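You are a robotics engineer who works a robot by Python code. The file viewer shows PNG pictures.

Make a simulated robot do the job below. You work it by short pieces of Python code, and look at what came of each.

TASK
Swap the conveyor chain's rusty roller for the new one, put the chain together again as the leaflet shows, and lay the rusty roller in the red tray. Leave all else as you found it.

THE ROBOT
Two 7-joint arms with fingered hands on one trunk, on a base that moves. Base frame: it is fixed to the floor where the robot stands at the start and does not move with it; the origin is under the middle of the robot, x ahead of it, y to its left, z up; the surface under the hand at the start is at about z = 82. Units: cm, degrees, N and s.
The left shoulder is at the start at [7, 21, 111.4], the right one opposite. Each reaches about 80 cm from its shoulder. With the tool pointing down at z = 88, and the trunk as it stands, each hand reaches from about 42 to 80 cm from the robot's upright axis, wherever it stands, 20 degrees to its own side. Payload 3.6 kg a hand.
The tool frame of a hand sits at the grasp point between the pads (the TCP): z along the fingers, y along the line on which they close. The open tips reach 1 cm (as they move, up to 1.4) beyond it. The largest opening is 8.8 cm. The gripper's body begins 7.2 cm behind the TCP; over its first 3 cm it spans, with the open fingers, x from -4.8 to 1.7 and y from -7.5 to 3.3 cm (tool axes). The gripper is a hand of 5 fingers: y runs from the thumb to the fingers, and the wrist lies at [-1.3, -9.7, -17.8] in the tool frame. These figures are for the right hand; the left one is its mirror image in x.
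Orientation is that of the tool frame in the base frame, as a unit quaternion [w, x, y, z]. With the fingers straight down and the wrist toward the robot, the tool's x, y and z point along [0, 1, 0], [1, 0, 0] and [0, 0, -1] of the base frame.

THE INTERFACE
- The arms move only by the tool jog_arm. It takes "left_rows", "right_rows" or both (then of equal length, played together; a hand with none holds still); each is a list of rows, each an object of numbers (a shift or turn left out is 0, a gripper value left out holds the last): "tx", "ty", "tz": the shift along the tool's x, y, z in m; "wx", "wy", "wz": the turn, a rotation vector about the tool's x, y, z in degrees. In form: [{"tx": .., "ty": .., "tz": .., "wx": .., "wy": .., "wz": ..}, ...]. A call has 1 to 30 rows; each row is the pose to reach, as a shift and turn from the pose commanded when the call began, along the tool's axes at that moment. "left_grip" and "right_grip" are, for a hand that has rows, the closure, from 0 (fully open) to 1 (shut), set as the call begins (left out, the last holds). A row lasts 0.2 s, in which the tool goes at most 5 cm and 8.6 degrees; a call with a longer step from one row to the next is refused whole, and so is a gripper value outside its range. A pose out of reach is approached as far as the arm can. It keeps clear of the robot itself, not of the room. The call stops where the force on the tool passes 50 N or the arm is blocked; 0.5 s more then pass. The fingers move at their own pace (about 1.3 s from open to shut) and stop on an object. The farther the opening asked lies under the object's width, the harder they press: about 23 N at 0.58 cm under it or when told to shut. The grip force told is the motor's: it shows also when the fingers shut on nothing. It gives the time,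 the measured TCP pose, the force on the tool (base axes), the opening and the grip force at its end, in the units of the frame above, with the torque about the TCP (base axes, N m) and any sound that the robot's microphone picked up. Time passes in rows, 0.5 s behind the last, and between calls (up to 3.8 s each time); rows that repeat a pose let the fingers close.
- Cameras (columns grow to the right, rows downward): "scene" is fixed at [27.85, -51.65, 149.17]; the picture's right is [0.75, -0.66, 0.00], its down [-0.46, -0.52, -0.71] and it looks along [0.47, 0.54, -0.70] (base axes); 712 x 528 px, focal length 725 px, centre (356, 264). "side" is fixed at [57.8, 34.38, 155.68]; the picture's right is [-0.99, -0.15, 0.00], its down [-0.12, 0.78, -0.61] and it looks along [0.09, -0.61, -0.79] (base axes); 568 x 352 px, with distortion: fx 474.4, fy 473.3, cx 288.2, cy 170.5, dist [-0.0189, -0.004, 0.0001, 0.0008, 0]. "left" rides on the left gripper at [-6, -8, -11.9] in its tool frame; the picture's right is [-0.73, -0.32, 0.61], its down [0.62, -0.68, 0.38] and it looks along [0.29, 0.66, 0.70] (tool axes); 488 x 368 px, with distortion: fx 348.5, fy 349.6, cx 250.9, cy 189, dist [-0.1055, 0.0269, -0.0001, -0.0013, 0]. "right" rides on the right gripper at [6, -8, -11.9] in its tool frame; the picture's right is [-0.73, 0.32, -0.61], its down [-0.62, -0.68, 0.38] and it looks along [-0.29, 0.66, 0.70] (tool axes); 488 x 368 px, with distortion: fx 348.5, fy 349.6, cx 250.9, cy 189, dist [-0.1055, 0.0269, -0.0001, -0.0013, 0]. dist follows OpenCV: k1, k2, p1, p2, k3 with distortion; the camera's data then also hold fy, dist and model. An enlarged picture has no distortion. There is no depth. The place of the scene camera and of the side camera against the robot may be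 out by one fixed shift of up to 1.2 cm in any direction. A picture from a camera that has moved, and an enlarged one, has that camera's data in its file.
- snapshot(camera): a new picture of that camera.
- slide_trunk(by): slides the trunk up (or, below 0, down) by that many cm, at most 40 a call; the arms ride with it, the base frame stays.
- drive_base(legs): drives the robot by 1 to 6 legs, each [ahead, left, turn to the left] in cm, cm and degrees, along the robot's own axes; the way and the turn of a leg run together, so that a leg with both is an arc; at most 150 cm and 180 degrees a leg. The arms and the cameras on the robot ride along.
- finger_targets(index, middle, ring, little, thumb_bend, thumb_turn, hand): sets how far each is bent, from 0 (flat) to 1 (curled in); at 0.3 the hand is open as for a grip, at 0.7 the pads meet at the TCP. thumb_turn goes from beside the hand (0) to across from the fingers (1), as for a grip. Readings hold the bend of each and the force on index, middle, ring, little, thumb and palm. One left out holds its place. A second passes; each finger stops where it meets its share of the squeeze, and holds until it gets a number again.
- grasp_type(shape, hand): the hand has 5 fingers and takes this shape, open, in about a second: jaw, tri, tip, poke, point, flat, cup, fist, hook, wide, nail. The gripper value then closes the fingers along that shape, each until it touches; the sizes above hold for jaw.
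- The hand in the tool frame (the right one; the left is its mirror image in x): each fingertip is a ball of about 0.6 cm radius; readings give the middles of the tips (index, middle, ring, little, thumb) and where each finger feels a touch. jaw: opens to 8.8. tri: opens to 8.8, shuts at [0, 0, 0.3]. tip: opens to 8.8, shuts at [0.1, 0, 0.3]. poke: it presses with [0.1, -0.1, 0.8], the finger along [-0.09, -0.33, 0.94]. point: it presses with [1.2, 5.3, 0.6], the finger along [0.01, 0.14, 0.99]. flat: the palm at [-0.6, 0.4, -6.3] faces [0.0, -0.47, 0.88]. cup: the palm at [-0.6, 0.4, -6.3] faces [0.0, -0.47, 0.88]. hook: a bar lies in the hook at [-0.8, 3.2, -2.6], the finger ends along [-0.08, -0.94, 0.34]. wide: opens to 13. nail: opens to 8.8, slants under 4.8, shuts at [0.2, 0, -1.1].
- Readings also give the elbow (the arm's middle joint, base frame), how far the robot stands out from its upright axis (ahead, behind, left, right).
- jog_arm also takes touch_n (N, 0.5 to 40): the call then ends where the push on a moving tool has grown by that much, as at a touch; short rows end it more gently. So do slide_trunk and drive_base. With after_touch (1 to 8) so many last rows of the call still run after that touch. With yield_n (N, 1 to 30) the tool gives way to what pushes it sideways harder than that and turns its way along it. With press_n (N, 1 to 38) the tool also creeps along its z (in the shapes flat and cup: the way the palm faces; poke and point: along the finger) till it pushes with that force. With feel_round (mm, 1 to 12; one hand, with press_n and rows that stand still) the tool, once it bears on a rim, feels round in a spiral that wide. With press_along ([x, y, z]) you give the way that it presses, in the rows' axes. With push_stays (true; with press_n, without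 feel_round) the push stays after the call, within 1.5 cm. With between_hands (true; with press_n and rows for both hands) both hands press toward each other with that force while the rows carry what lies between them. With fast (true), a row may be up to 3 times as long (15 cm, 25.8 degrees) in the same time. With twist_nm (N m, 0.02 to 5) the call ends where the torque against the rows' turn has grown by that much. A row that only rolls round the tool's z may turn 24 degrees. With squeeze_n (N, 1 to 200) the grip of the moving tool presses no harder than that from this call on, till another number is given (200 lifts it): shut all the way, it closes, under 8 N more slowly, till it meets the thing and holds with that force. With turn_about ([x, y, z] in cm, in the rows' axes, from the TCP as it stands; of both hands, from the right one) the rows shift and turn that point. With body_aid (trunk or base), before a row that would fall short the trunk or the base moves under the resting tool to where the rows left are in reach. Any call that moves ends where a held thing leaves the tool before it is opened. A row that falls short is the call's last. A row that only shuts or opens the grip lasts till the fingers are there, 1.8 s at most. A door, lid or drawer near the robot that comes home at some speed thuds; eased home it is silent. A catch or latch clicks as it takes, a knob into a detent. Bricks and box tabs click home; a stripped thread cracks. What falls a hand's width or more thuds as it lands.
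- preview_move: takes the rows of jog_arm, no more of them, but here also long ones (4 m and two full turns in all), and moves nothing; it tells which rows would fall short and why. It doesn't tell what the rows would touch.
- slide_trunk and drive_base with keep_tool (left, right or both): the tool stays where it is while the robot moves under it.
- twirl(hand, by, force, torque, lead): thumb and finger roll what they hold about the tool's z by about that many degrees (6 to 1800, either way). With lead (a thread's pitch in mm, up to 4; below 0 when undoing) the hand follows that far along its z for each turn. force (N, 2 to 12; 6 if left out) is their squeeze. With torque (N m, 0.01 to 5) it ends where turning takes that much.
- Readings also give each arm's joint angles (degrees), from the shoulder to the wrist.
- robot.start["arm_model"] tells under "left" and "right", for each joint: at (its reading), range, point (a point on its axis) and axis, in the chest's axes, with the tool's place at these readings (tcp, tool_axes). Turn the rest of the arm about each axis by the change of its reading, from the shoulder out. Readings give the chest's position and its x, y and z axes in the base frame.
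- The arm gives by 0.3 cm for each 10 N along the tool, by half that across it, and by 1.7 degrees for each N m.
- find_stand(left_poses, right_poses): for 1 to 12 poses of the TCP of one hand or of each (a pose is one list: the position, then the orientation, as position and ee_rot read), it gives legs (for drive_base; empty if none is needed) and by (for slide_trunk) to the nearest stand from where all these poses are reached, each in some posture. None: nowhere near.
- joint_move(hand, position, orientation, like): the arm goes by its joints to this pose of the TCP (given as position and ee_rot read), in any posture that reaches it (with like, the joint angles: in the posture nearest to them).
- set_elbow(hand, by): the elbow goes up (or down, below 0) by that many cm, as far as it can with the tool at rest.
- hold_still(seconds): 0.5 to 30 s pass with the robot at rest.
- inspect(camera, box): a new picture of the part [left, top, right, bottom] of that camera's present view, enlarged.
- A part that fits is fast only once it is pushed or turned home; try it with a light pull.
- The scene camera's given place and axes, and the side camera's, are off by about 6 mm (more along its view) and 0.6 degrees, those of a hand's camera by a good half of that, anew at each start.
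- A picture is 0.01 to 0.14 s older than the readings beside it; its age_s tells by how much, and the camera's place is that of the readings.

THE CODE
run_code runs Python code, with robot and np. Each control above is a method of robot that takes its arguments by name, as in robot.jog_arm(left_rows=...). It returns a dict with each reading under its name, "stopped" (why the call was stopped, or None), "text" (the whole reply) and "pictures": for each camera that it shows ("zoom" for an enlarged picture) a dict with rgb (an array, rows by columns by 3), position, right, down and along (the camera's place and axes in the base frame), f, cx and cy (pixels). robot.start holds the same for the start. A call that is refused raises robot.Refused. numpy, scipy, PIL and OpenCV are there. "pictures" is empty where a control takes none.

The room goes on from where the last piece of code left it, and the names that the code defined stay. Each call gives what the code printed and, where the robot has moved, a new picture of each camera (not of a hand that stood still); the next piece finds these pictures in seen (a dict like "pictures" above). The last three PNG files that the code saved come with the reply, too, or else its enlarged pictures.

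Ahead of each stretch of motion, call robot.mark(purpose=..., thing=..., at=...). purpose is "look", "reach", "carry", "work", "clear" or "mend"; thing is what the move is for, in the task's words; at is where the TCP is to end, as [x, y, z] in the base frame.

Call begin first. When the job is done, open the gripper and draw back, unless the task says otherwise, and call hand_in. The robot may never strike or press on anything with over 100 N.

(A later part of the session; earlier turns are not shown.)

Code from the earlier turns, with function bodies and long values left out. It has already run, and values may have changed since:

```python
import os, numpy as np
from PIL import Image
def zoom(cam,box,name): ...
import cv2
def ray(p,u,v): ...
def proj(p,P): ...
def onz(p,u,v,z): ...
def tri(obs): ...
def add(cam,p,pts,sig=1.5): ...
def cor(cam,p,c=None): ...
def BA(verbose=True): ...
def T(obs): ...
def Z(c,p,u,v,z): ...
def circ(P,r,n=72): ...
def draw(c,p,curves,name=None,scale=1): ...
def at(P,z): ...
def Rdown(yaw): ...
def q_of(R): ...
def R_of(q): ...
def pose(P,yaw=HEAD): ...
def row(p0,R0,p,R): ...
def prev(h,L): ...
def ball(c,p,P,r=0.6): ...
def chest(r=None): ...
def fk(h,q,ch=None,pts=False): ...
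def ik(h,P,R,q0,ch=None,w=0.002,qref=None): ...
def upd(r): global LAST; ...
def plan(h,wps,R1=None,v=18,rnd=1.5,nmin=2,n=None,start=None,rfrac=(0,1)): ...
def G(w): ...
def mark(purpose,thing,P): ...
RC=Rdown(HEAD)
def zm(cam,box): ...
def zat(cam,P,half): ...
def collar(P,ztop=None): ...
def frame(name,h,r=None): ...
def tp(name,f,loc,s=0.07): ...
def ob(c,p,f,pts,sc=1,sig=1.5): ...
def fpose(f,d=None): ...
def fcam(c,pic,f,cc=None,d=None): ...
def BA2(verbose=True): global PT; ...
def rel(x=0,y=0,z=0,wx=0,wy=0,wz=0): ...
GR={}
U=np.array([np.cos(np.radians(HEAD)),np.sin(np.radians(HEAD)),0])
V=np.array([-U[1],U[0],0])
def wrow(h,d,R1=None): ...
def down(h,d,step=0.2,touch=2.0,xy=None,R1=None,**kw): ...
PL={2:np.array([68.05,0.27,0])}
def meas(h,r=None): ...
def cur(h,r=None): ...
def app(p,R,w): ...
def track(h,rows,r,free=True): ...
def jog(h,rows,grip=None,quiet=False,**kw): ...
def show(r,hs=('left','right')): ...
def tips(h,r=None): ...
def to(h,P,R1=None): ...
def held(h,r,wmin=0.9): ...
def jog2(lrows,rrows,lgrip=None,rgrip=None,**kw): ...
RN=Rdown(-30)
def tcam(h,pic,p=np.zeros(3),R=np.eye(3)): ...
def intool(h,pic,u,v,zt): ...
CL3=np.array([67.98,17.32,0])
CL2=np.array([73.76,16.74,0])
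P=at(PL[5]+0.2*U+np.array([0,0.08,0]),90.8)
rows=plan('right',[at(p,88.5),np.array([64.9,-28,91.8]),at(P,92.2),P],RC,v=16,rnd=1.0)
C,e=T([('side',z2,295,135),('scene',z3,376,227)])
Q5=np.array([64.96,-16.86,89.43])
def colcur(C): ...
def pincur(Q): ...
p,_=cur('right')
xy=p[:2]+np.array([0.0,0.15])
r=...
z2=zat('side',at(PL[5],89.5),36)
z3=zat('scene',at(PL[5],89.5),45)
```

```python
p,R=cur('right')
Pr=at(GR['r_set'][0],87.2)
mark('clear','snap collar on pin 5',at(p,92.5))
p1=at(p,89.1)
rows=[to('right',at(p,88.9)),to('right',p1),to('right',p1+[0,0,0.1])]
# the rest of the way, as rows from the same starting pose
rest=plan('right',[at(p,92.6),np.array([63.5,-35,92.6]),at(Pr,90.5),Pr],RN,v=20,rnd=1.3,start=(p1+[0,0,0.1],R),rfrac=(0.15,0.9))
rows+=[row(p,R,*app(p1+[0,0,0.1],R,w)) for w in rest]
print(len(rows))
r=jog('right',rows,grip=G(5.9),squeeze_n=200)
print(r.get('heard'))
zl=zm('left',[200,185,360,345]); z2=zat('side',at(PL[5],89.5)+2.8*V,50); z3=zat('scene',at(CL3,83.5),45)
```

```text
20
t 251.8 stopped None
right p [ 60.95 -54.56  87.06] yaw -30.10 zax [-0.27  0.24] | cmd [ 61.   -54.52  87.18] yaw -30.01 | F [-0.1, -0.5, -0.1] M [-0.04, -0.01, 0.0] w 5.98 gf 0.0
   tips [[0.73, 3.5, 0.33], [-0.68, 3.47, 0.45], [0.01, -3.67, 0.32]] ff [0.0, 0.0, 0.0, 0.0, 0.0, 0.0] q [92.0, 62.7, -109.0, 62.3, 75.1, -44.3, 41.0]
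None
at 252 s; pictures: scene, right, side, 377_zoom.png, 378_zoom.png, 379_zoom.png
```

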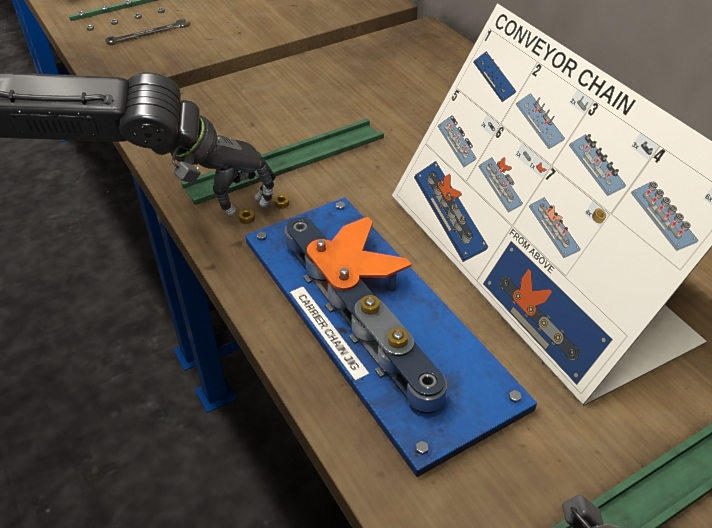

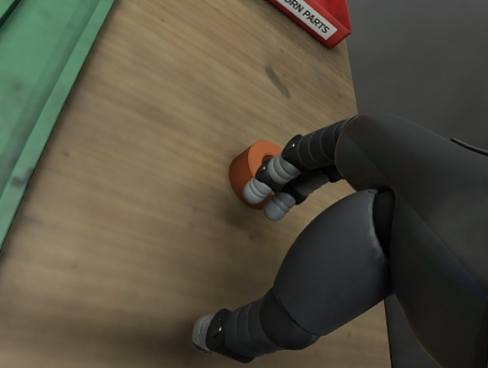

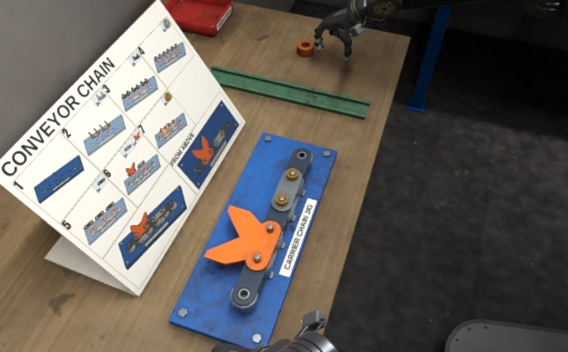

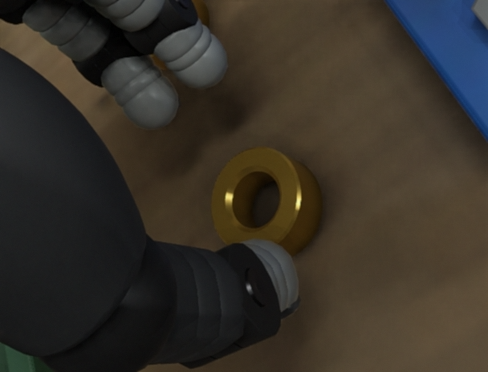

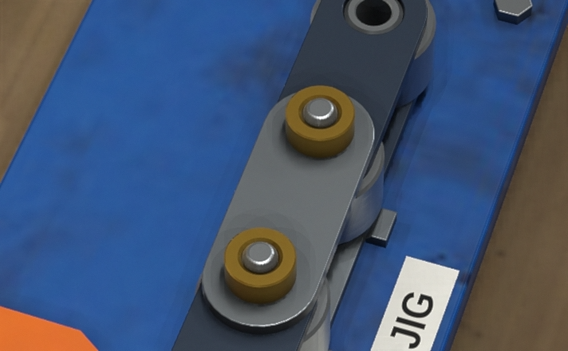

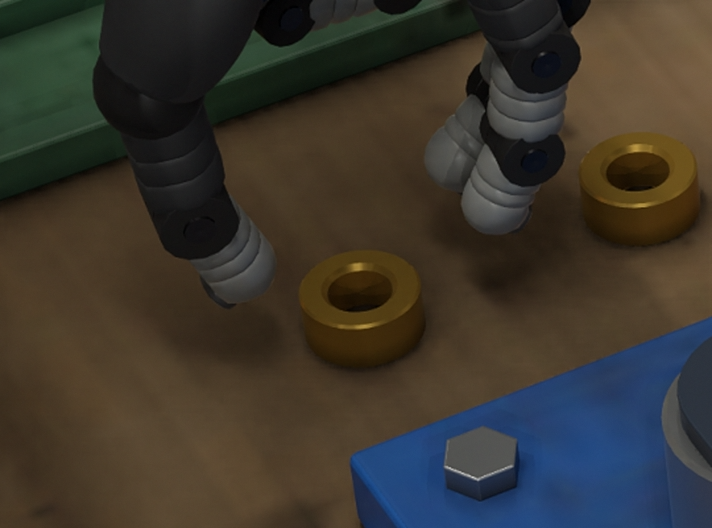

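```python
print(r['text'][-1500:])
ps=seen['side']
print('before',Z('side',ps,332,64,83.5),'now',Z('side',ps,305,47,83.5))
zs=zm('side',[270,10,370,72]); zr=zm('right',[190,110,330,240])
for w in rows: 
    pp,_=app(p,R,w); print(pp)
```

```text
time: 251.8
left_position: [68.07, 17.31, 84.96]
left_ee_rot: [0.001, 0.767, 0.642, 0.003]
left_contact_force: [0.5, -0.5, -0.5]
left_moment: [-0.01, 0.03, 0.02]
left_gripper_width: 3.36
left_grasp_force: 0.1
left_shape: tri
left_bend: [0.54, 0.55, 0.95, 0.96, 0.54, 1.0]
left_finger forces: [0.0, 0.0, 0.0, 0.0, 0.0, 0.0]
left_fingertips: [[-0.75, 2.24, 0.44], [0.69, 2.37, 0.32], [2.16, -0.56, -4.76], [3.11, -0.76, -5.16], [-0.01, -2.28, 0.17]]
left_joint angles: [75.8, 33.3, -83.6, 70.5, 58.8, -52.1, 34.9]
left_elbow: [33.43, 35.31, 105.99]
right_position: [60.95, -54.56, 87.06]
right_ee_rot: [-0.003, 0.866, 0.499, -0.001]
right_contact_force: [-0.1, -0.5, -0.1]
right_moment: [-0.04, -0.01, 0.0]
right_gripper_width: 5.98
right_grasp_force: 0.0
right_shape: tri
right_bend: [0.44, 0.43, 0.95, 0.96, 0.42, 0.99]
right_finger forces: [0.0, 0.0, 0.0, 0.0, 0.0, 0.0]
right_fingertips: [[0.73, 3.5, 0.33], [-0.68, 3.47, 0.45], [-2.09, -0.55, -4.76], [-3.07, -0.68, -5.22], [0.01, -3.67, 0.32]]
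right_joint angles: [92.0, 62.7, -109.0, 62.3, 75.1, -44.3, 41.0]
right_elbow: [23.8, -47.0, 112.2]
right joints allow a turn about the tool's z of: [70.0, -50.0]
trunk travel left (down, up): [-66.1, 27.9]
robot x, y, heading: [-0.24, -0.07, -0.1]
stands out: [73.6, 26.7, 42.2, 60.1]
chest position: [0.41, -0.24, 112.49]
chest axes: [[1.0, 0.0, -0.0034], [0.0, 1.0, 0.001], [0.0034, -0.001, 1.0]]
before [ 60.99 -54.52  83.5 ] now [ 68.06 -59.88  83.5 ]
[ 65.24 -16.54  88.9 ]
[ 65.24 -16.54  89.1 ]
[ 65.24 -16.54  89.2 ]
[ 65.24 -16.55  89.63]
[ 65.23 -16.6   90.86]
[ 65.14 -17.56  92.39]
[ 64.91 -20.03  92.6 ]
[ 64.63 -23.    92.6 ]
[ 64.31 -26.34  92.6 ]
[ 63.98 -29.95  92.6 ]
[ 63.62 -33.71  92.59]
[ 63.18 -37.5   92.33]
[ 62.7  -41.23  91.93]
[ 62.25 -44.8   91.55]
[ 61.82 -48.11  91.19]
[ 61.45 -51.05  90.87]
[ 61.14 -53.48  90.41]
[ 61.02 -54.44  88.86]
[ 61.01 -54.51  87.63]
[ 61.01 -54.52  87.2 ]
at 252 s; pictures: 381_zoom.png, 382_zoom.png
```

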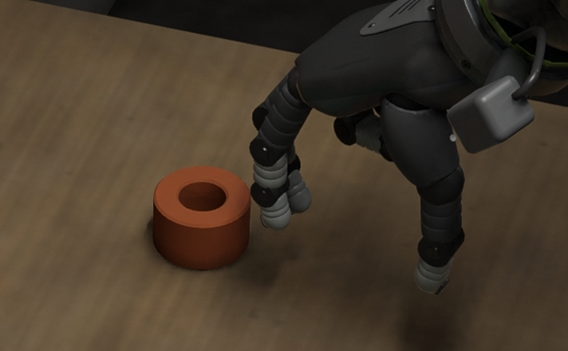

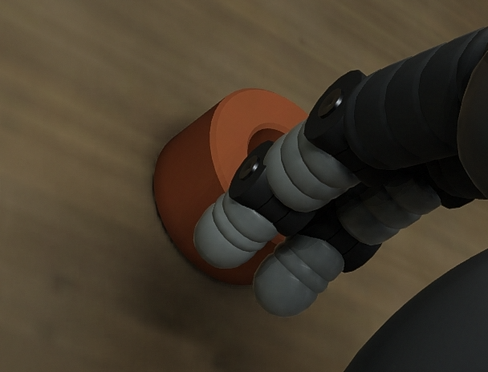

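```python
print('left collar in tool', intool('left',zl,258,199,84.96-83.15), Z('left',zl,258,199,83.15), Z('scene',z3,361,287,83.2))
print(T([('left',zl,258,199),('scene',z3,361,287)]))
print('other collar', Z('scene',z3,638.5,167,83.2))
print('roller', Z('side',zs,202,195,84.6))
a=robot.start['pictures']['side']['rgb'].astype(float); b=seen['side']['rgb'].astype(float)
d=np.clip(np.abs(cv2.GaussianBlur(a,(0,0),1)-cv2.GaussianBlur(b,(0,0),1)).max(2)*4,0,255).astype(np.uint8)
Image.fromarray(np.vstack([np.hstack([a.astype(np.uint8),b.astype(np.uint8)]),np.hstack([np.dstack([d]*3),np.zeros_like(a,dtype=np.uint8)])])).save('a1.png')
a=robot.start['pictures']['scene']['rgb'].astype(float); b=seen['scene']['rgb'].astype(float)
d=np.clip(np.abs(cv2.GaussianBlur(a,(0,0),1)-cv2.GaussianBlur(b,(0,0),1)).max(2)*4,0,255).astype(np.uint8)
Image.fromarray(np.hstack([a.astype(np.uint8),np.dstack([d]*3)])).save('a2.png')
```

```text
left collar in tool [-0.08 -0.32  1.81] [67.81 17.39 83.15] [67.91 17.16 83.2 ]
(array([68.05, 17.5 , 82.85]), [0.05, 0.05])
other collar [73.69 16.58 83.2 ]
roller [ 67.93 -59.47  84.6 ]
at 252 s; pictures: a1.png, a2.png
```

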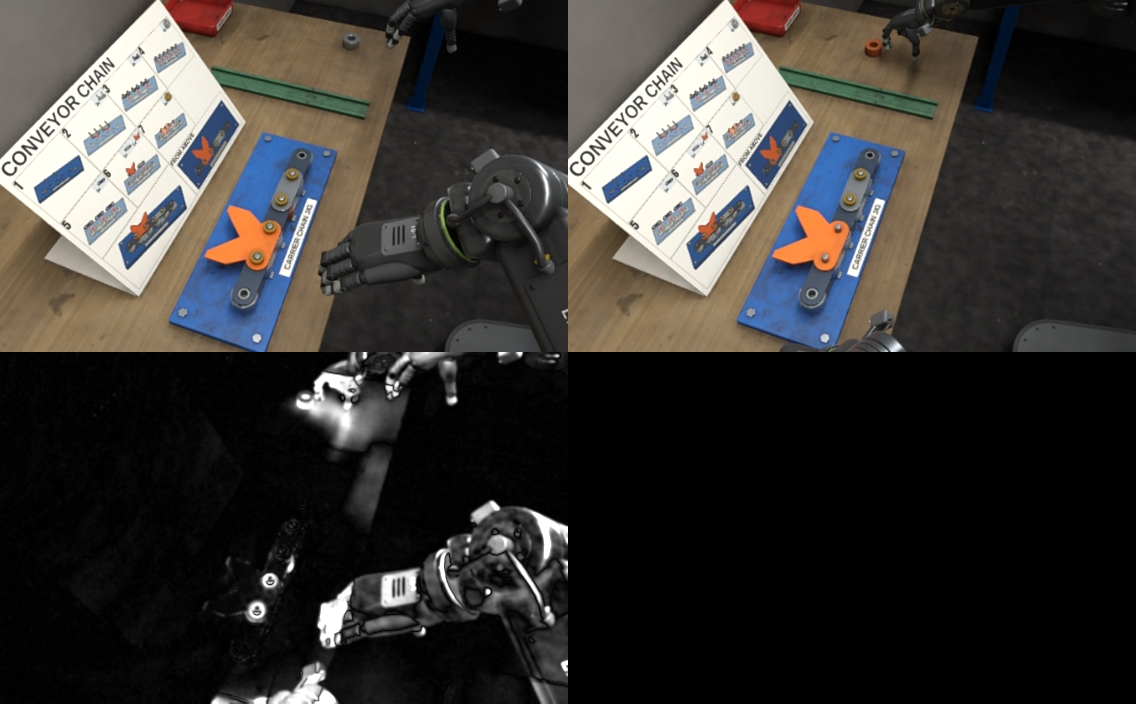

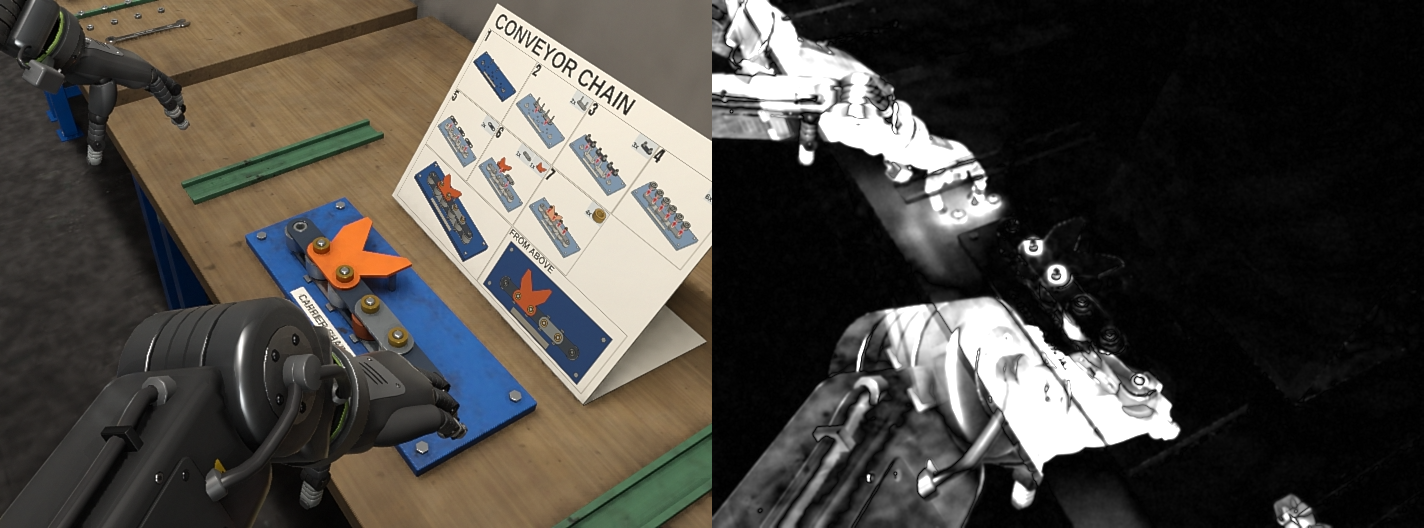

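```python
P=np.array([67.95,17.35,83.22])
mark('reach','snap collar for pin 3',P)
r=jog('left',plan('left',[P],RC,n=4))
if r['stopped'] is None and abs(r['left_contact_force'][2])<3:
    r=jog('left',[rel()]*4,grip=1.0,squeeze_n=12)
zl=zm('left',[200,185,360,345]); z3=zat('scene',at(CL3,83.5),45)
```

```text
t 252.9 stopped None
left p [68.16 17.22 83.19] yaw -10.14 zax [0.34 0.13] | cmd [67.98 17.33 83.22] yaw -10.05 | F [-0.3, 0.5, 0.0] M [0.01, 0.0, -0.02] w 3.36 gf 0.0
   tips [[-0.75, 2.24, 0.44], [0.69, 2.37, 0.32], [-0.01, -2.28, 0.17]] ff [0.1, 0.1, 0.0, 0.1, 0.1, 0.0] q [74.1, 32.6, -83.8, 68.9, 57.8, -50.3, 34.9]
t 255.0 stopped None
left p [68.16 17.21 83.18] yaw -10.14 zax [0.34 0.13] | cmd [68.01 17.31 83.21] yaw -10.06 | F [0.0, 1.1, -0.8] M [-0.01, -0.01, 0.02] w 1.3 gf 9.4
   tips [[-0.79, 0.9, 0.26], [0.71, 1.22, 0.28], [-0.01, -1.49, 0.22]] ff [3.9, 5.0, 0.0, 0.1, 8.8, 0.0] q [74.1, 32.6, -83.8, 69.0, 57.7, -50.3, 34.9]
   > left_mean force: [0.13, -0.08, 0.22]
   > left_touch: [[-0.6, 0.58, 0.28], [0.73, 0.85, 0.33], -, -, [0.13, -1.06, 0.18]]
   > right_mean force: [0.1, 0.0, 0.12]
at 255 s; pictures: scene, left, side, 385_zoom.png, 386_zoom.png
```

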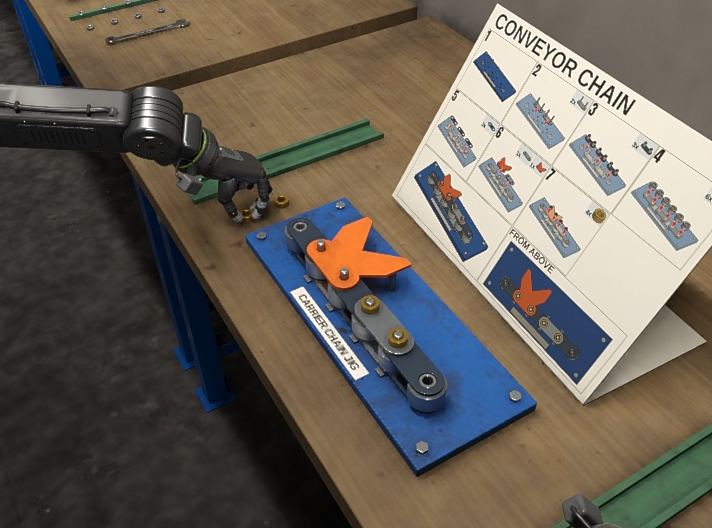

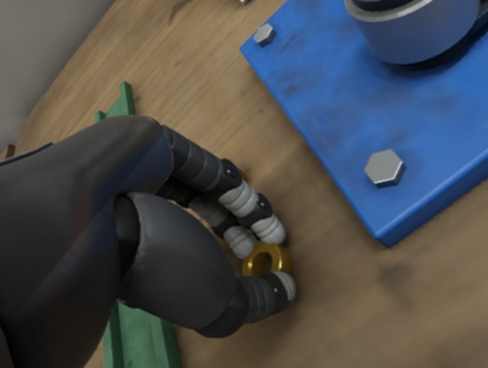

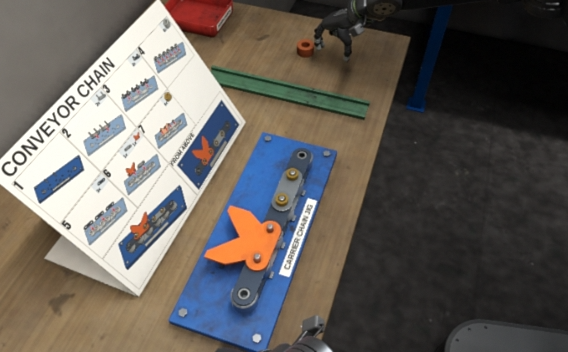

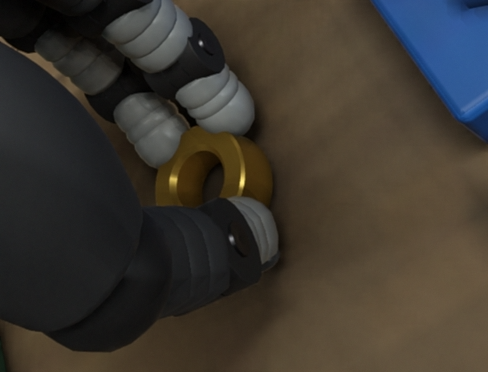

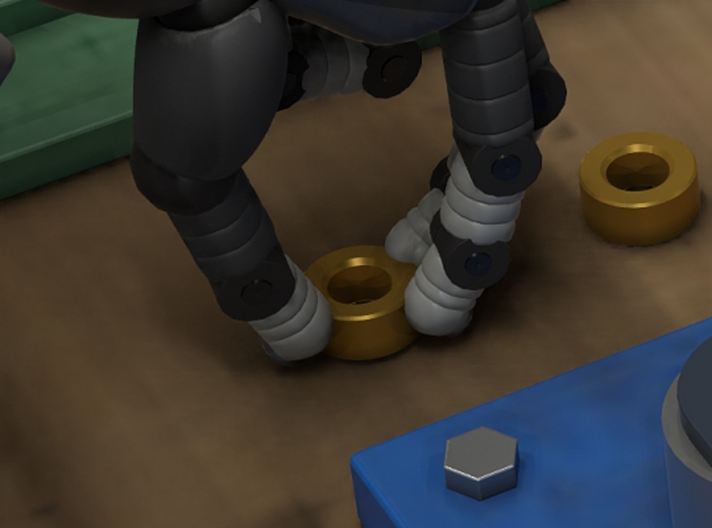

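```python
P=np.array([67.17,-5.42,90.85])
mark('carry','snap collar onto pin 3',at(P,89.1))
p,_=cur('left')
rows=plan('left',[at(p,88.5),np.array([67.9,12,92.0]),at(P,92.4),P],RC,v=17,rnd=1.0)
r=jog('left',rows)
zl=zm('left',[200,185,360,345]); z3=zat('scene',at(PL[3],89.8),36); z2=zat('side',at(PL[3],89.5),36)
```

```text
t 258.9 stopped None
left p [67.18 -5.36 90.94] yaw -10.14 zax [0.41 0.04] | cmd [67.17 -5.41 90.86] yaw -10.05 | F [-0.3, 0.1, -1.0] M [0.01, 0.0, 0.01] w 1.18 gf 11.9
   tips [[-0.79, 0.9, 0.26], [0.8, 1.25, 0.27], [-0.04, -1.38, 0.18]] ff [4.1, 6.7, 0.0, 0.1, 11.0, 0.1] q [83.6, 2.3, -85.2, 55.9, 54.4, -63.7, 49.8]
   > left_touch: [[-0.47, 0.65, 0.34], [0.75, 0.86, 0.31], -, -, [0.09, -0.93, 0.23]]
at 259 s; pictures: scene, left, side, 389_zoom.png, 390_zoom.png, 391_zoom.png
```

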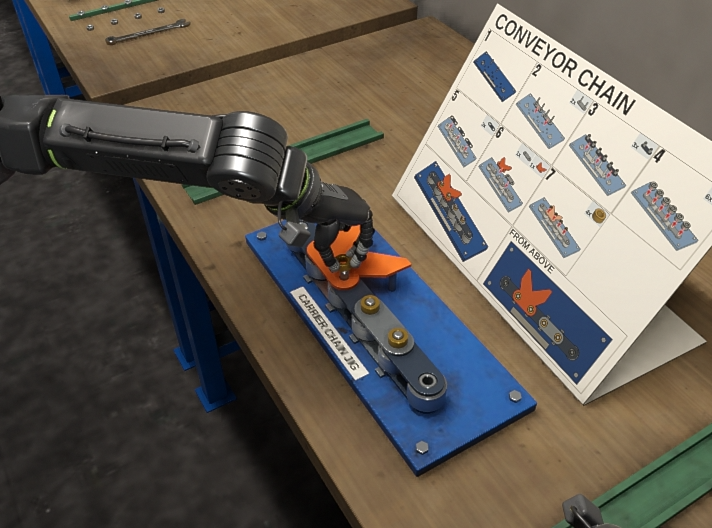

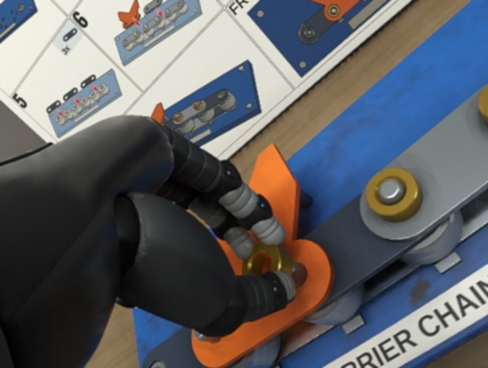

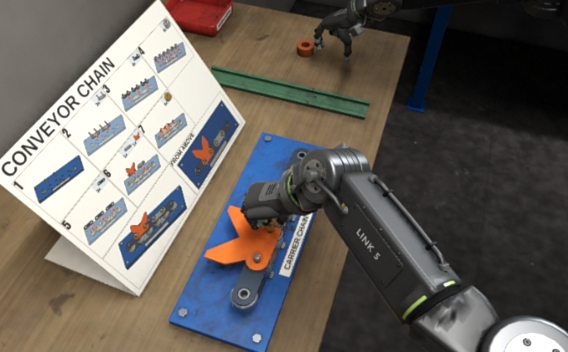

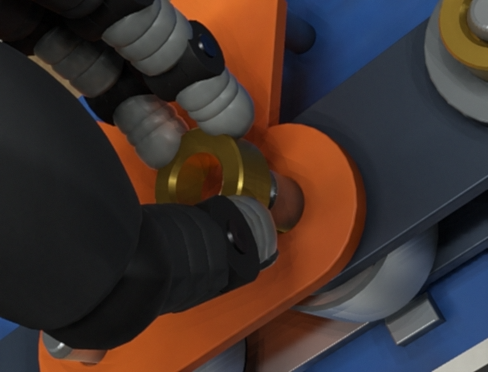

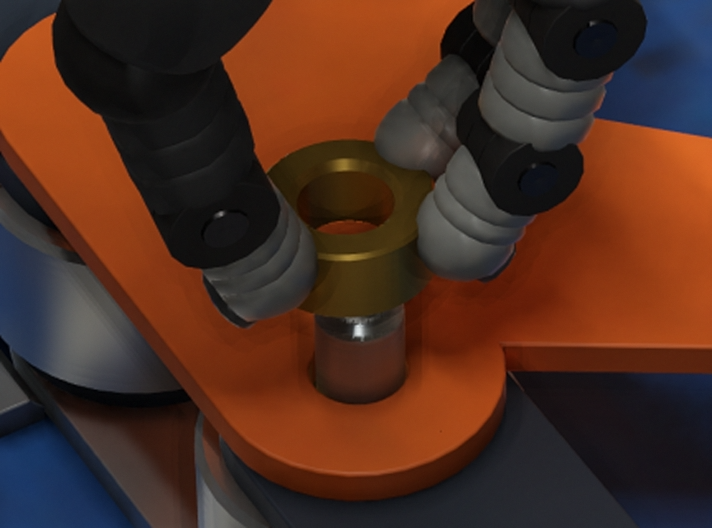

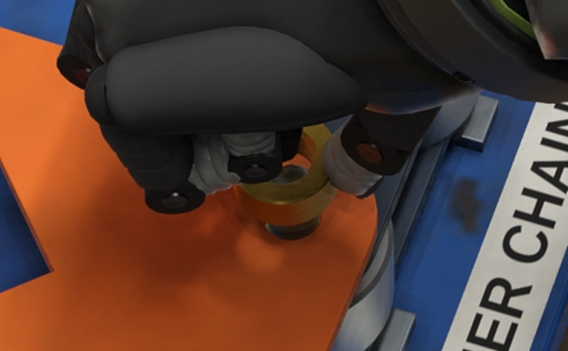

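```python
C,e=T([('side',z2,284,161),('scene',z3,346,197)]); print(C,e)
Q3=np.array([67.02,-5.5,89.42]); print(C-Q3)
print('plate hole',T([('side',z2,291.5,216.5),('scene',z3,361,366)]))
print(T([('left',zl,196,179),('scene',z3,346,197)]))
draw('side',z2,colcur(C)+pincur(Q3),'a1.png',2); draw('scene',z3,colcur(C)+pincur(Q3),'a2.png',2);
```

```text
[67.08 -5.12 90.74] [0.04, 0.04]
[0.06 0.38 1.32]
plate hole (array([67.05, -5.38, 88.1 ]), [0.03, 0.03])
(array([67.13, -5.1 , 90.67]), [0.04, 0.04])
at 259 s; pictures: a1.png, a2.png
```

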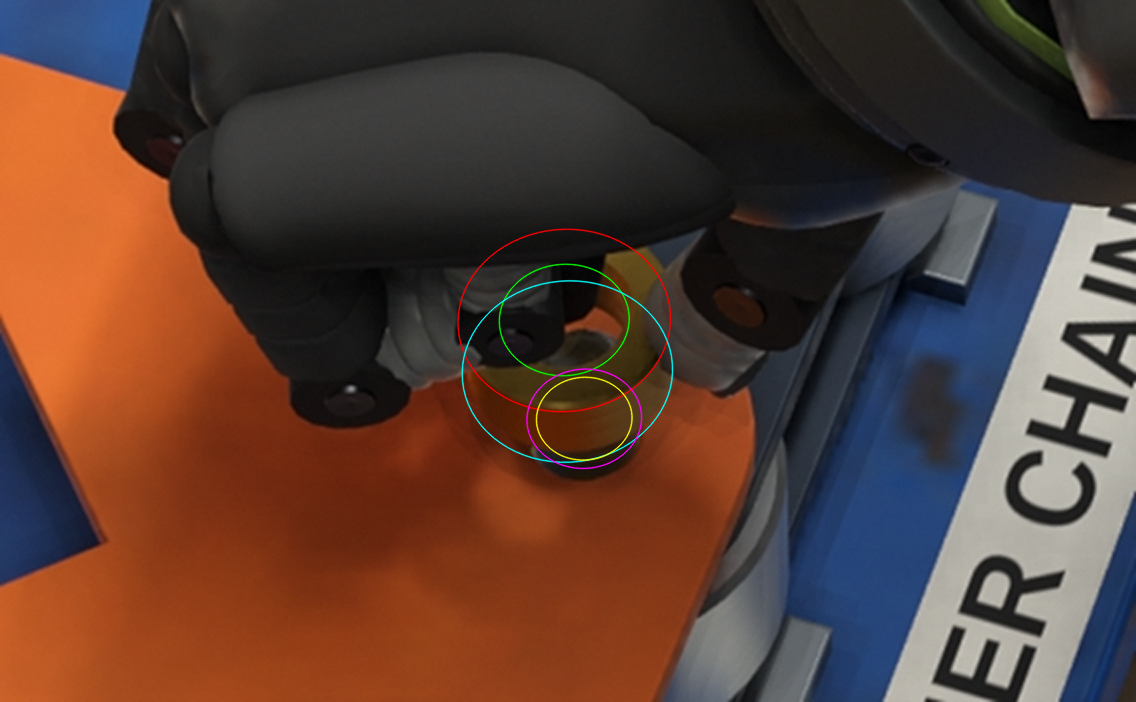

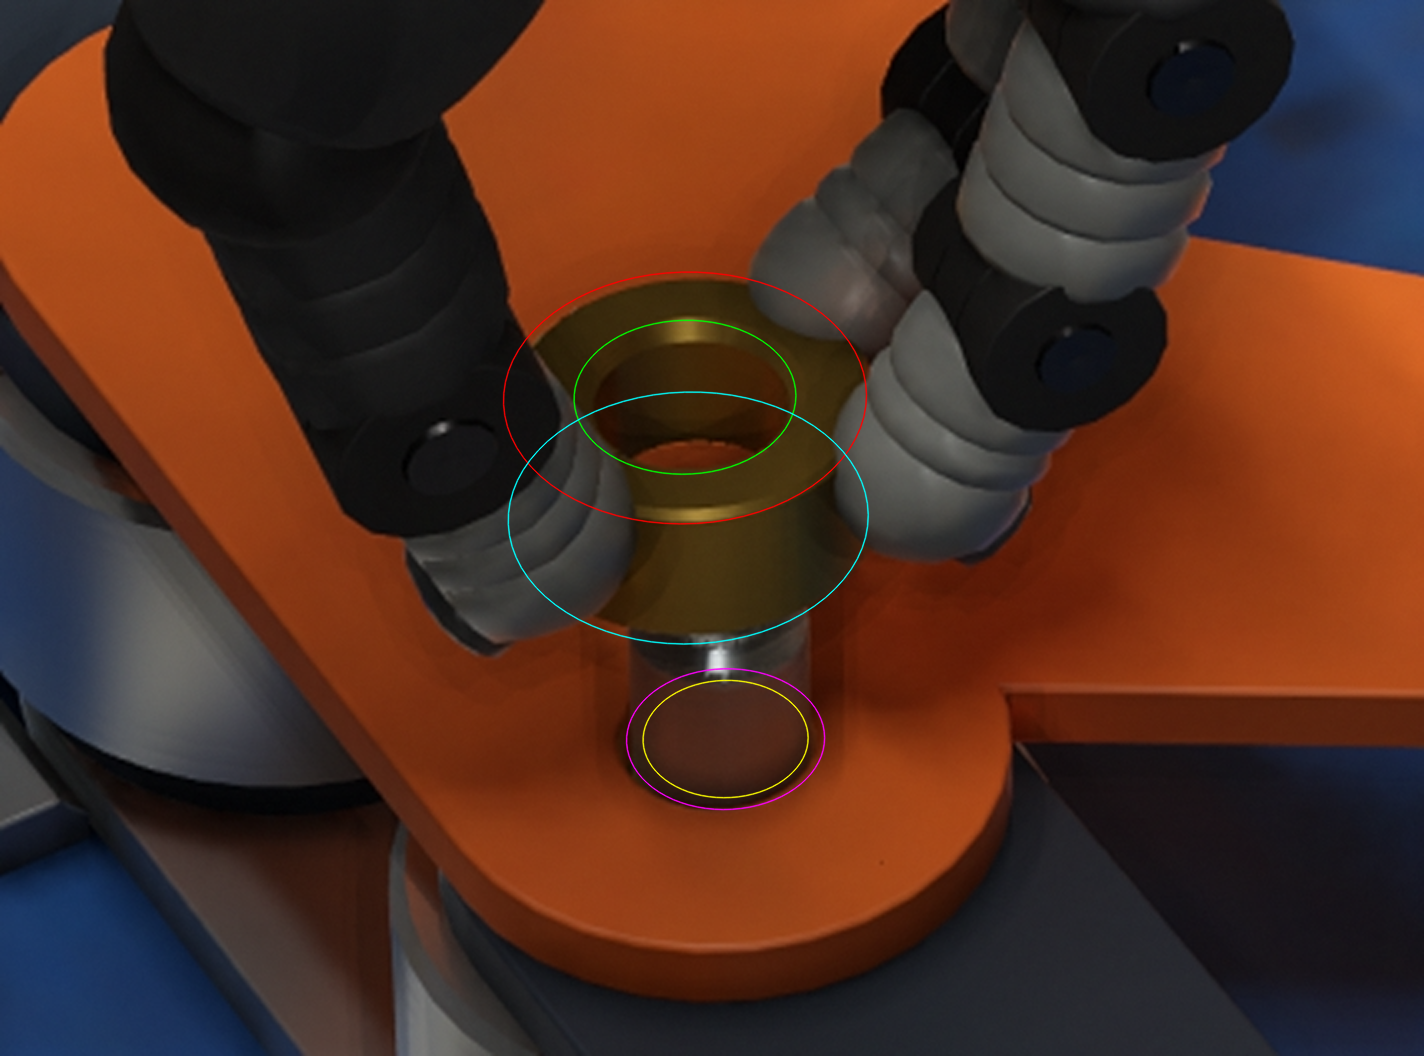

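```python
p,_=cur('left')
xy=p[:2]+np.array([-0.06,-0.31])
r=down('left',1.35,step=0.2,touch=4,xy=xy)
if r['stopped'] is None:
    mark('work','snap collar on pin 3',at(PL[3],89.1))
    r=down('left',0.95,step=0.12,touch=14)
    print(r.get('heard'))
zl=zm('left',[200,185,360,345]); z3=zat('scene',at(PL[3],89.8),36)
```

```text
t 260.7 stopped None
left p [67.02 -5.74 89.47] yaw -9.98 zax [ 0.32 -0.03] | cmd [67.1  -5.72 89.51] yaw -10.04 | F [0.0, -0.9, 1.0] M [-0.04, 0.01, -0.03] w 1.17 gf 12.1
   tips [[-0.83, 0.79, 0.35], [0.87, 1.28, 0.45], [-0.04, -1.38, 0.18]] ff [4.4, 7.4, 0.1, 0.0, 10.9, 0.0] q [82.2, 1.7, -85.6, 55.2, 53.3, -62.7, 50.3]
   > left_touch: [[-0.45, 0.59, 0.31], [0.74, 0.89, 0.25], -, -, [0.16, -0.94, 0.2]]
t 262.7 stopped None
left p [67.04 -5.81 89.06] yaw -10.14 zax [0.57 0.03] | cmd [67.1  -5.72 88.56] yaw -10.04 | F [2.1, 0.0, 10.8] M [-0.01, 0.0, -0.02] w 1.19 gf 11.5
   tips [[-0.83, 0.79, 0.35], [0.81, 1.21, 0.26], [-0.12, -1.35, 0.21]] ff [5.1, 9.8, 0.1, 0.1, 13.0, 0.1] q [81.6, 1.3, -85.7, 54.2, 52.8, -61.8, 50.1]
   > left_touch: [[-0.44, 0.52, 0.25], [0.71, 0.85, 0.25], -, -, [0.0, -1.08, 0.28]]
   > heard: snap
snap
at 263 s; pictures: scene, left, side, 395_zoom.png, 396_zoom.png
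```

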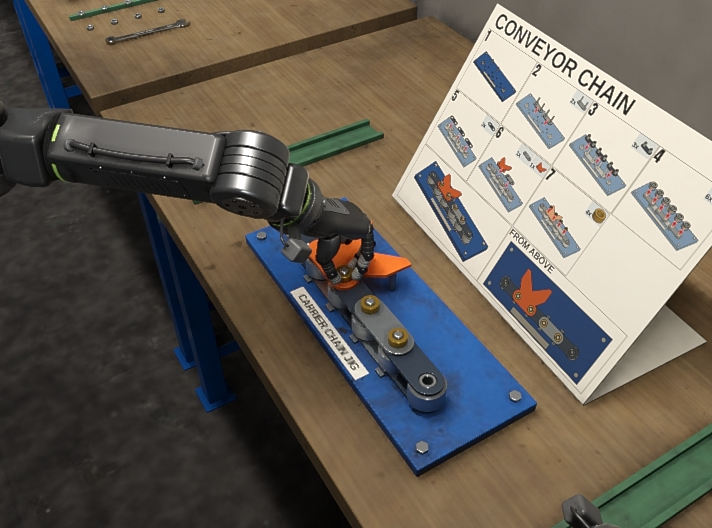

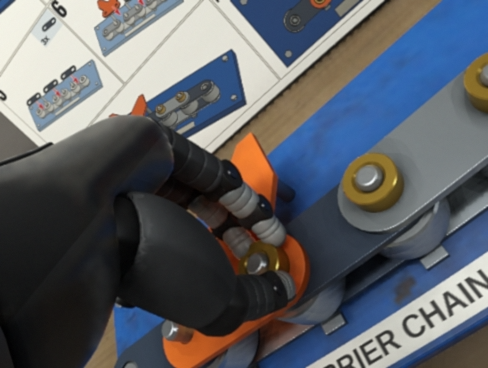

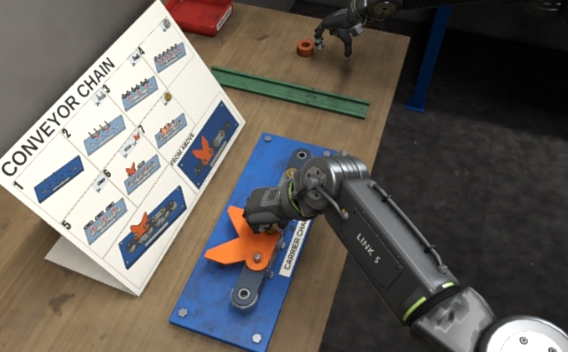

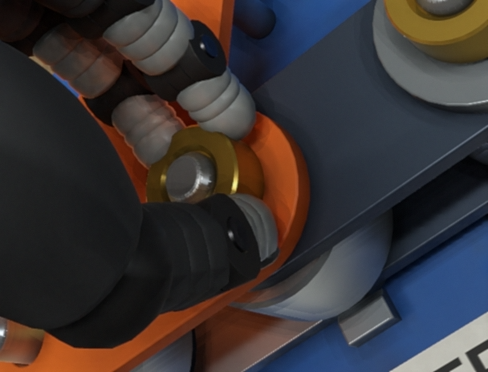

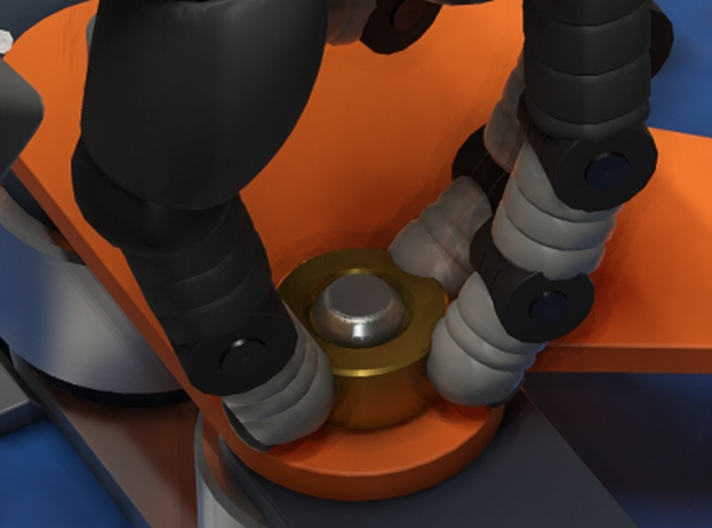

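```python
p,R=cur('left')
P=np.array([73.76,16.72,84.9])
mark('reach','snap collar for pin 2',at(P,83.2))
p1=at(p,89.25)
rows=[to('left',at(p,88.95)),to('left',at(p,89.15)),to('left',p1)]
rest=plan('left',[at(p,92.6),np.array([71.5,10,92.2]),at(P,88.8),P],RC,v=18,rnd=1.1,start=(p1,R))
rows+=[row(p,R,*app(p1,R,w)) for w in rest]
r=jog('left',rows,grip=G(3.3),squeeze_n=200)
print(r.get('heard'))
zl=zm('left',[200,185,360,345]); z3=zat('scene',at(CL2,83.5),45); z4=zat('scene',at(PL[3],89.3)+2.8*V,45)
```

```text
t 266.3 stopped None
left p [73.7  16.77 84.8 ] yaw -10.07 zax [ 0.16 -0.01] | cmd [73.75 16.73 84.89] yaw -10.04 | F [-0.5, 0.4, -0.3] M [0.02, 0.03, -0.01] w 3.2 gf 0.1
   tips [[-0.67, 2.15, 0.43], [0.69, 2.34, 0.36], [-0.06, -2.32, 0.31]] ff [0.0, 0.0, 0.0, 0.1, 0.0, 0.1] q [76.1, 18.8, -78.3, 41.8, 66.2, -48.6, 16.2]
None
at 266 s; pictures: scene, left, side, 399_zoom.png, 400_zoom.png, 401_zoom.png
```

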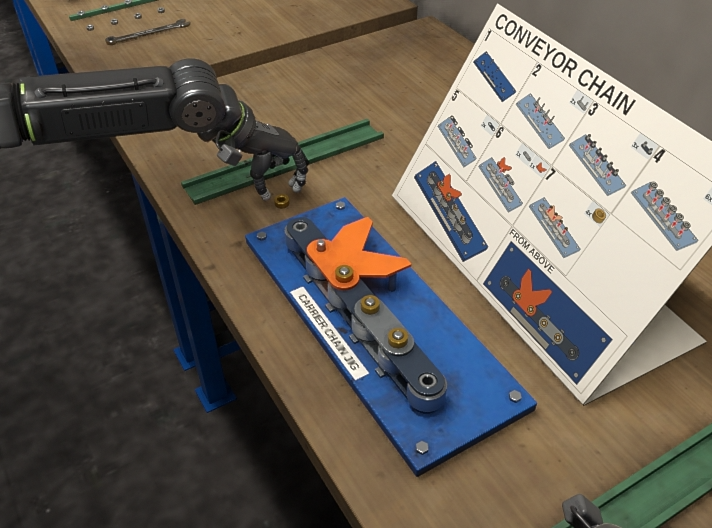

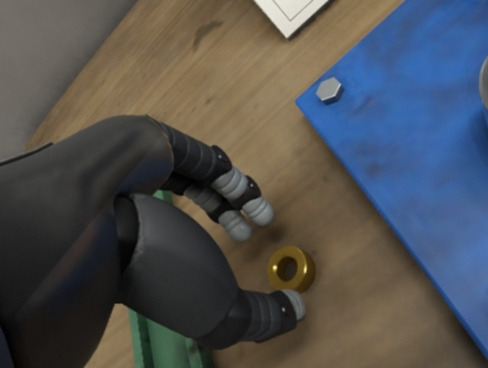

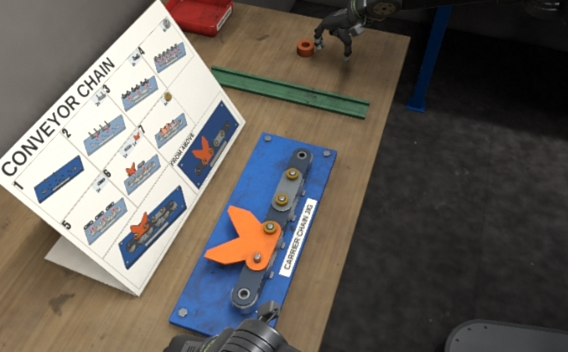

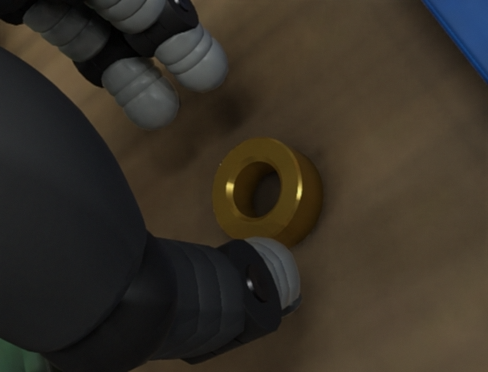

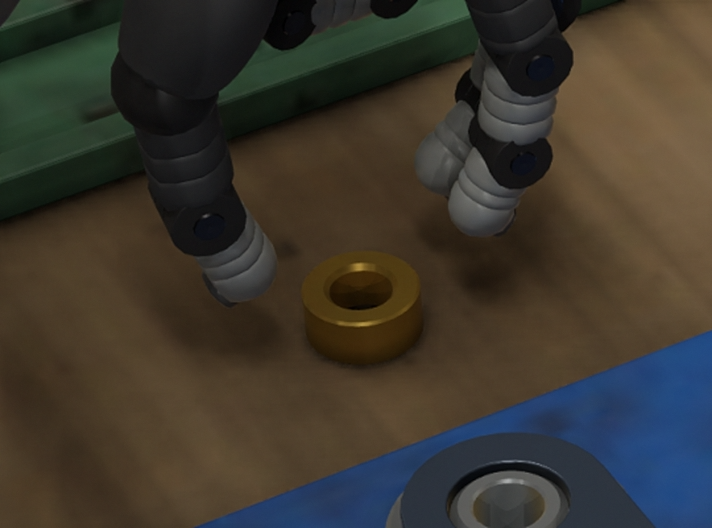

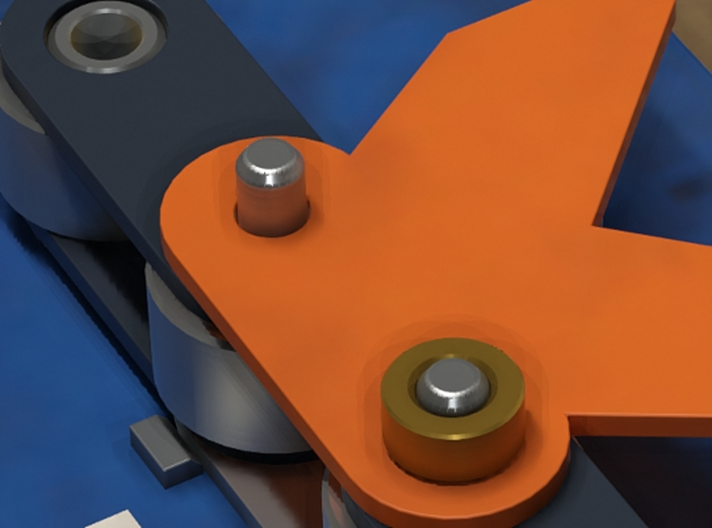

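```python
P=np.array([73.76,16.70,83.26])
r=jog('left',plan('left',[P],RC,n=4))
ok=False
if r['stopped'] is None and abs(r['left_contact_force'][2])<3:
    r=jog('left',[rel()]*4,grip=1.0,squeeze_n=12); ok=held('left',r)
print('held',ok)
if ok:
    P=np.array([68.11,0.04,90.85])
    mark('carry','snap collar onto pin 2',at(P,89.1))
    p,_=cur('left')
    r=jog('left',plan('left',[at(p,88.5),np.array([72.3,12.3,92.0]),at(P,92.4),P],RC,v=17,rnd=1.0))
zl=zm('left',[200,185,360,345]); z3=zat('scene',at(PL[2],89.8),36); z2=zat('side',at(PL[2],89.5),36)
```

```text
t 267.7 stopped None
left p [73.78 16.81 83.14] yaw -10.07 zax [ 0.16 -0.01] | cmd [73.76 16.72 83.24] yaw -10.04 | F [-0.4, 0.3, -0.4] M [0.01, -0.01, 0.0] w 3.2 gf 0.1
   tips [[-0.67, 2.15, 0.43], [0.69, 2.34, 0.36], [-0.06, -2.32, 0.31]] ff [0.0, 0.0, 0.0, 0.1, 0.0, 0.0] q [74.7, 17.6, -78.0, 39.5, 66.0, -46.8, 15.1]
t 269.5 stopped None
left p [73.77 16.83 83.13] yaw -10.07 zax [ 0.16 -0.01] | cmd [73.76 16.73 83.23] yaw -10.04 | F [-0.2, 0.9, 0.2] M [0.0, 0.01, -0.01] w 1.34 gf 11.8
   tips [[-0.78, 1.1, 0.32], [0.59, 1.26, 0.3], [0.0, -1.39, 0.17]] ff [5.3, 5.8, 0.0, 0.1, 10.8, 0.1] q [74.6, 17.7, -78.0, 39.6, 66.0, -46.8, 15.2]
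   > left_mean force: [-0.01, 0.02, 0.07]
   > left_touch: [[-0.64, 0.72, 0.31], [0.58, 0.99, 0.28], -, -, [0.13, -1.06, 0.2]]
   > right_mean force: [-0.15, -0.04, 0.03]
held True
t 272.1 stopped None
left p [68.01 -0.01 90.95] yaw -10.07 zax [ 0.16 -0.01] | cmd [68.1   0.03 90.86] yaw -10.04 | F [0.5, 0.4, -0.8] M [0.0, 0.02, 0.01] w 1.33 gf 12.1
   tips [[-0.78, 1.1, 0.32], [0.59, 1.26, 0.3], [0.06, -1.27, 0.19]] ff [5.2, 6.0, 0.0, 0.1, 10.7, 0.1] q [83.0, 10.5, -83.5, 61.3, 55.5, -63.6, 46.2]
   > left_touch: [[-0.68, 0.77, 0.32], [0.63, 0.98, 0.33], -, -, [0.16, -0.96, 0.23]]
at 272 s; pictures: scene, left, side, 406_zoom.png, 407_zoom.png, 408_zoom.png
```

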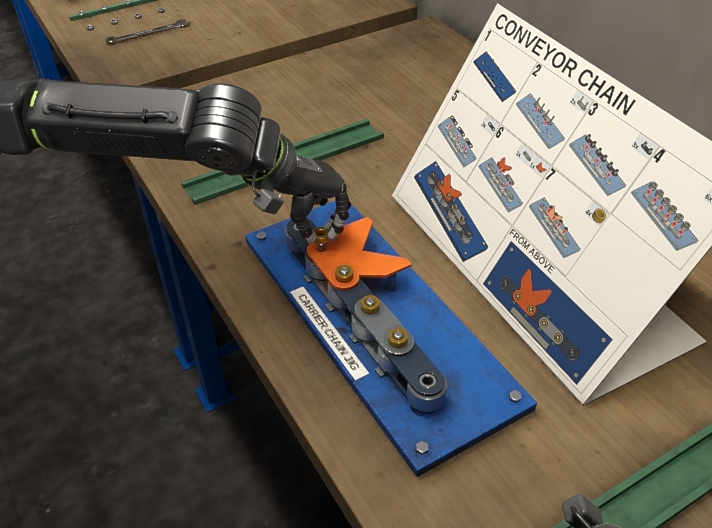

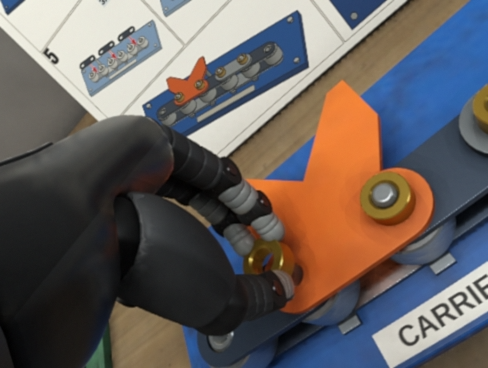

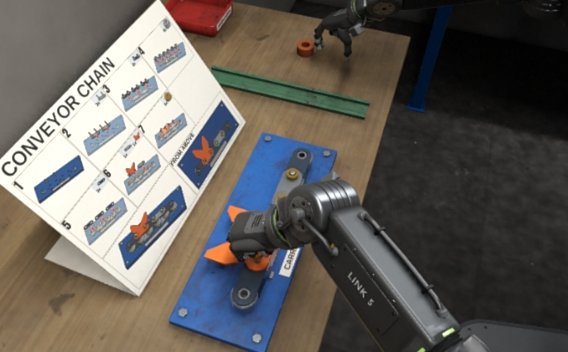

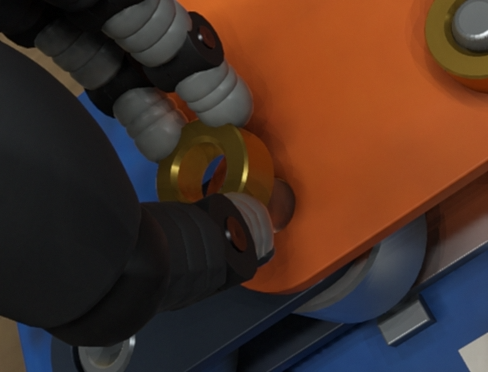

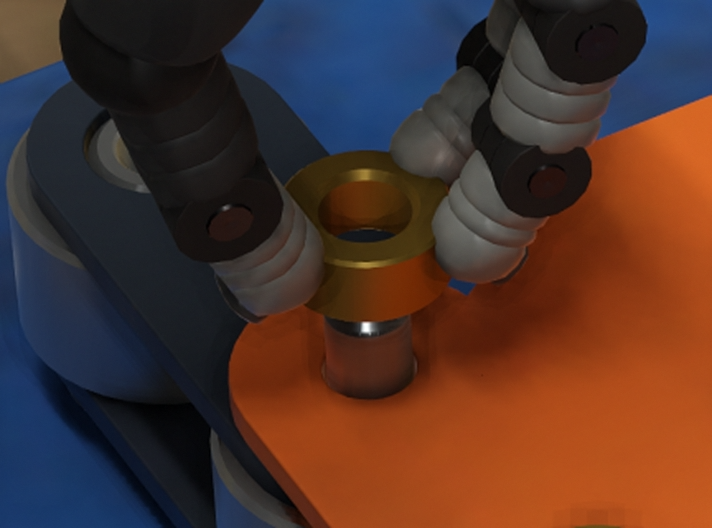

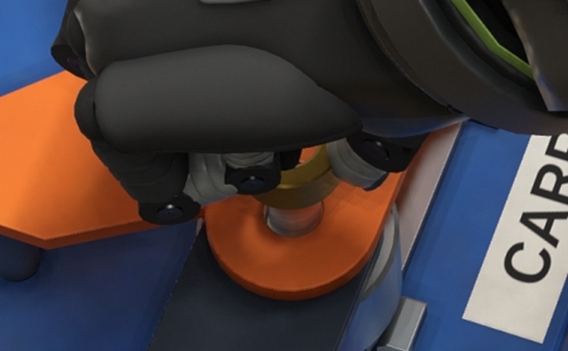

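```python
Q2=np.array([68.04,0.15,89.42])
C,e=T([('left',zl,199,174),('scene',z3,365,206)]); print(C,e,C-Q2)
C2=Z('scene',z3,365,206,90.8); print(C2, C2-Q2)
print('plate hole',T([('side',z2,294,210),('scene',z3,370,365)]))
draw('side',z2,colcur(C2)+pincur(Q2),'a1.png',2); draw('scene',z3,colcur(C2)+pincur(Q2),'a2.png',2);
```

```text
[67.99  0.08 90.96] [0.05, 0.05] [-0.05 -0.07  1.54]
[68.16  0.25 90.8 ] [0.12 0.1  1.38]
plate hole (array([68.09,  0.28, 88.11]), [0.03, 0.03])
at 272 s; pictures: a1.png, a2.png
```

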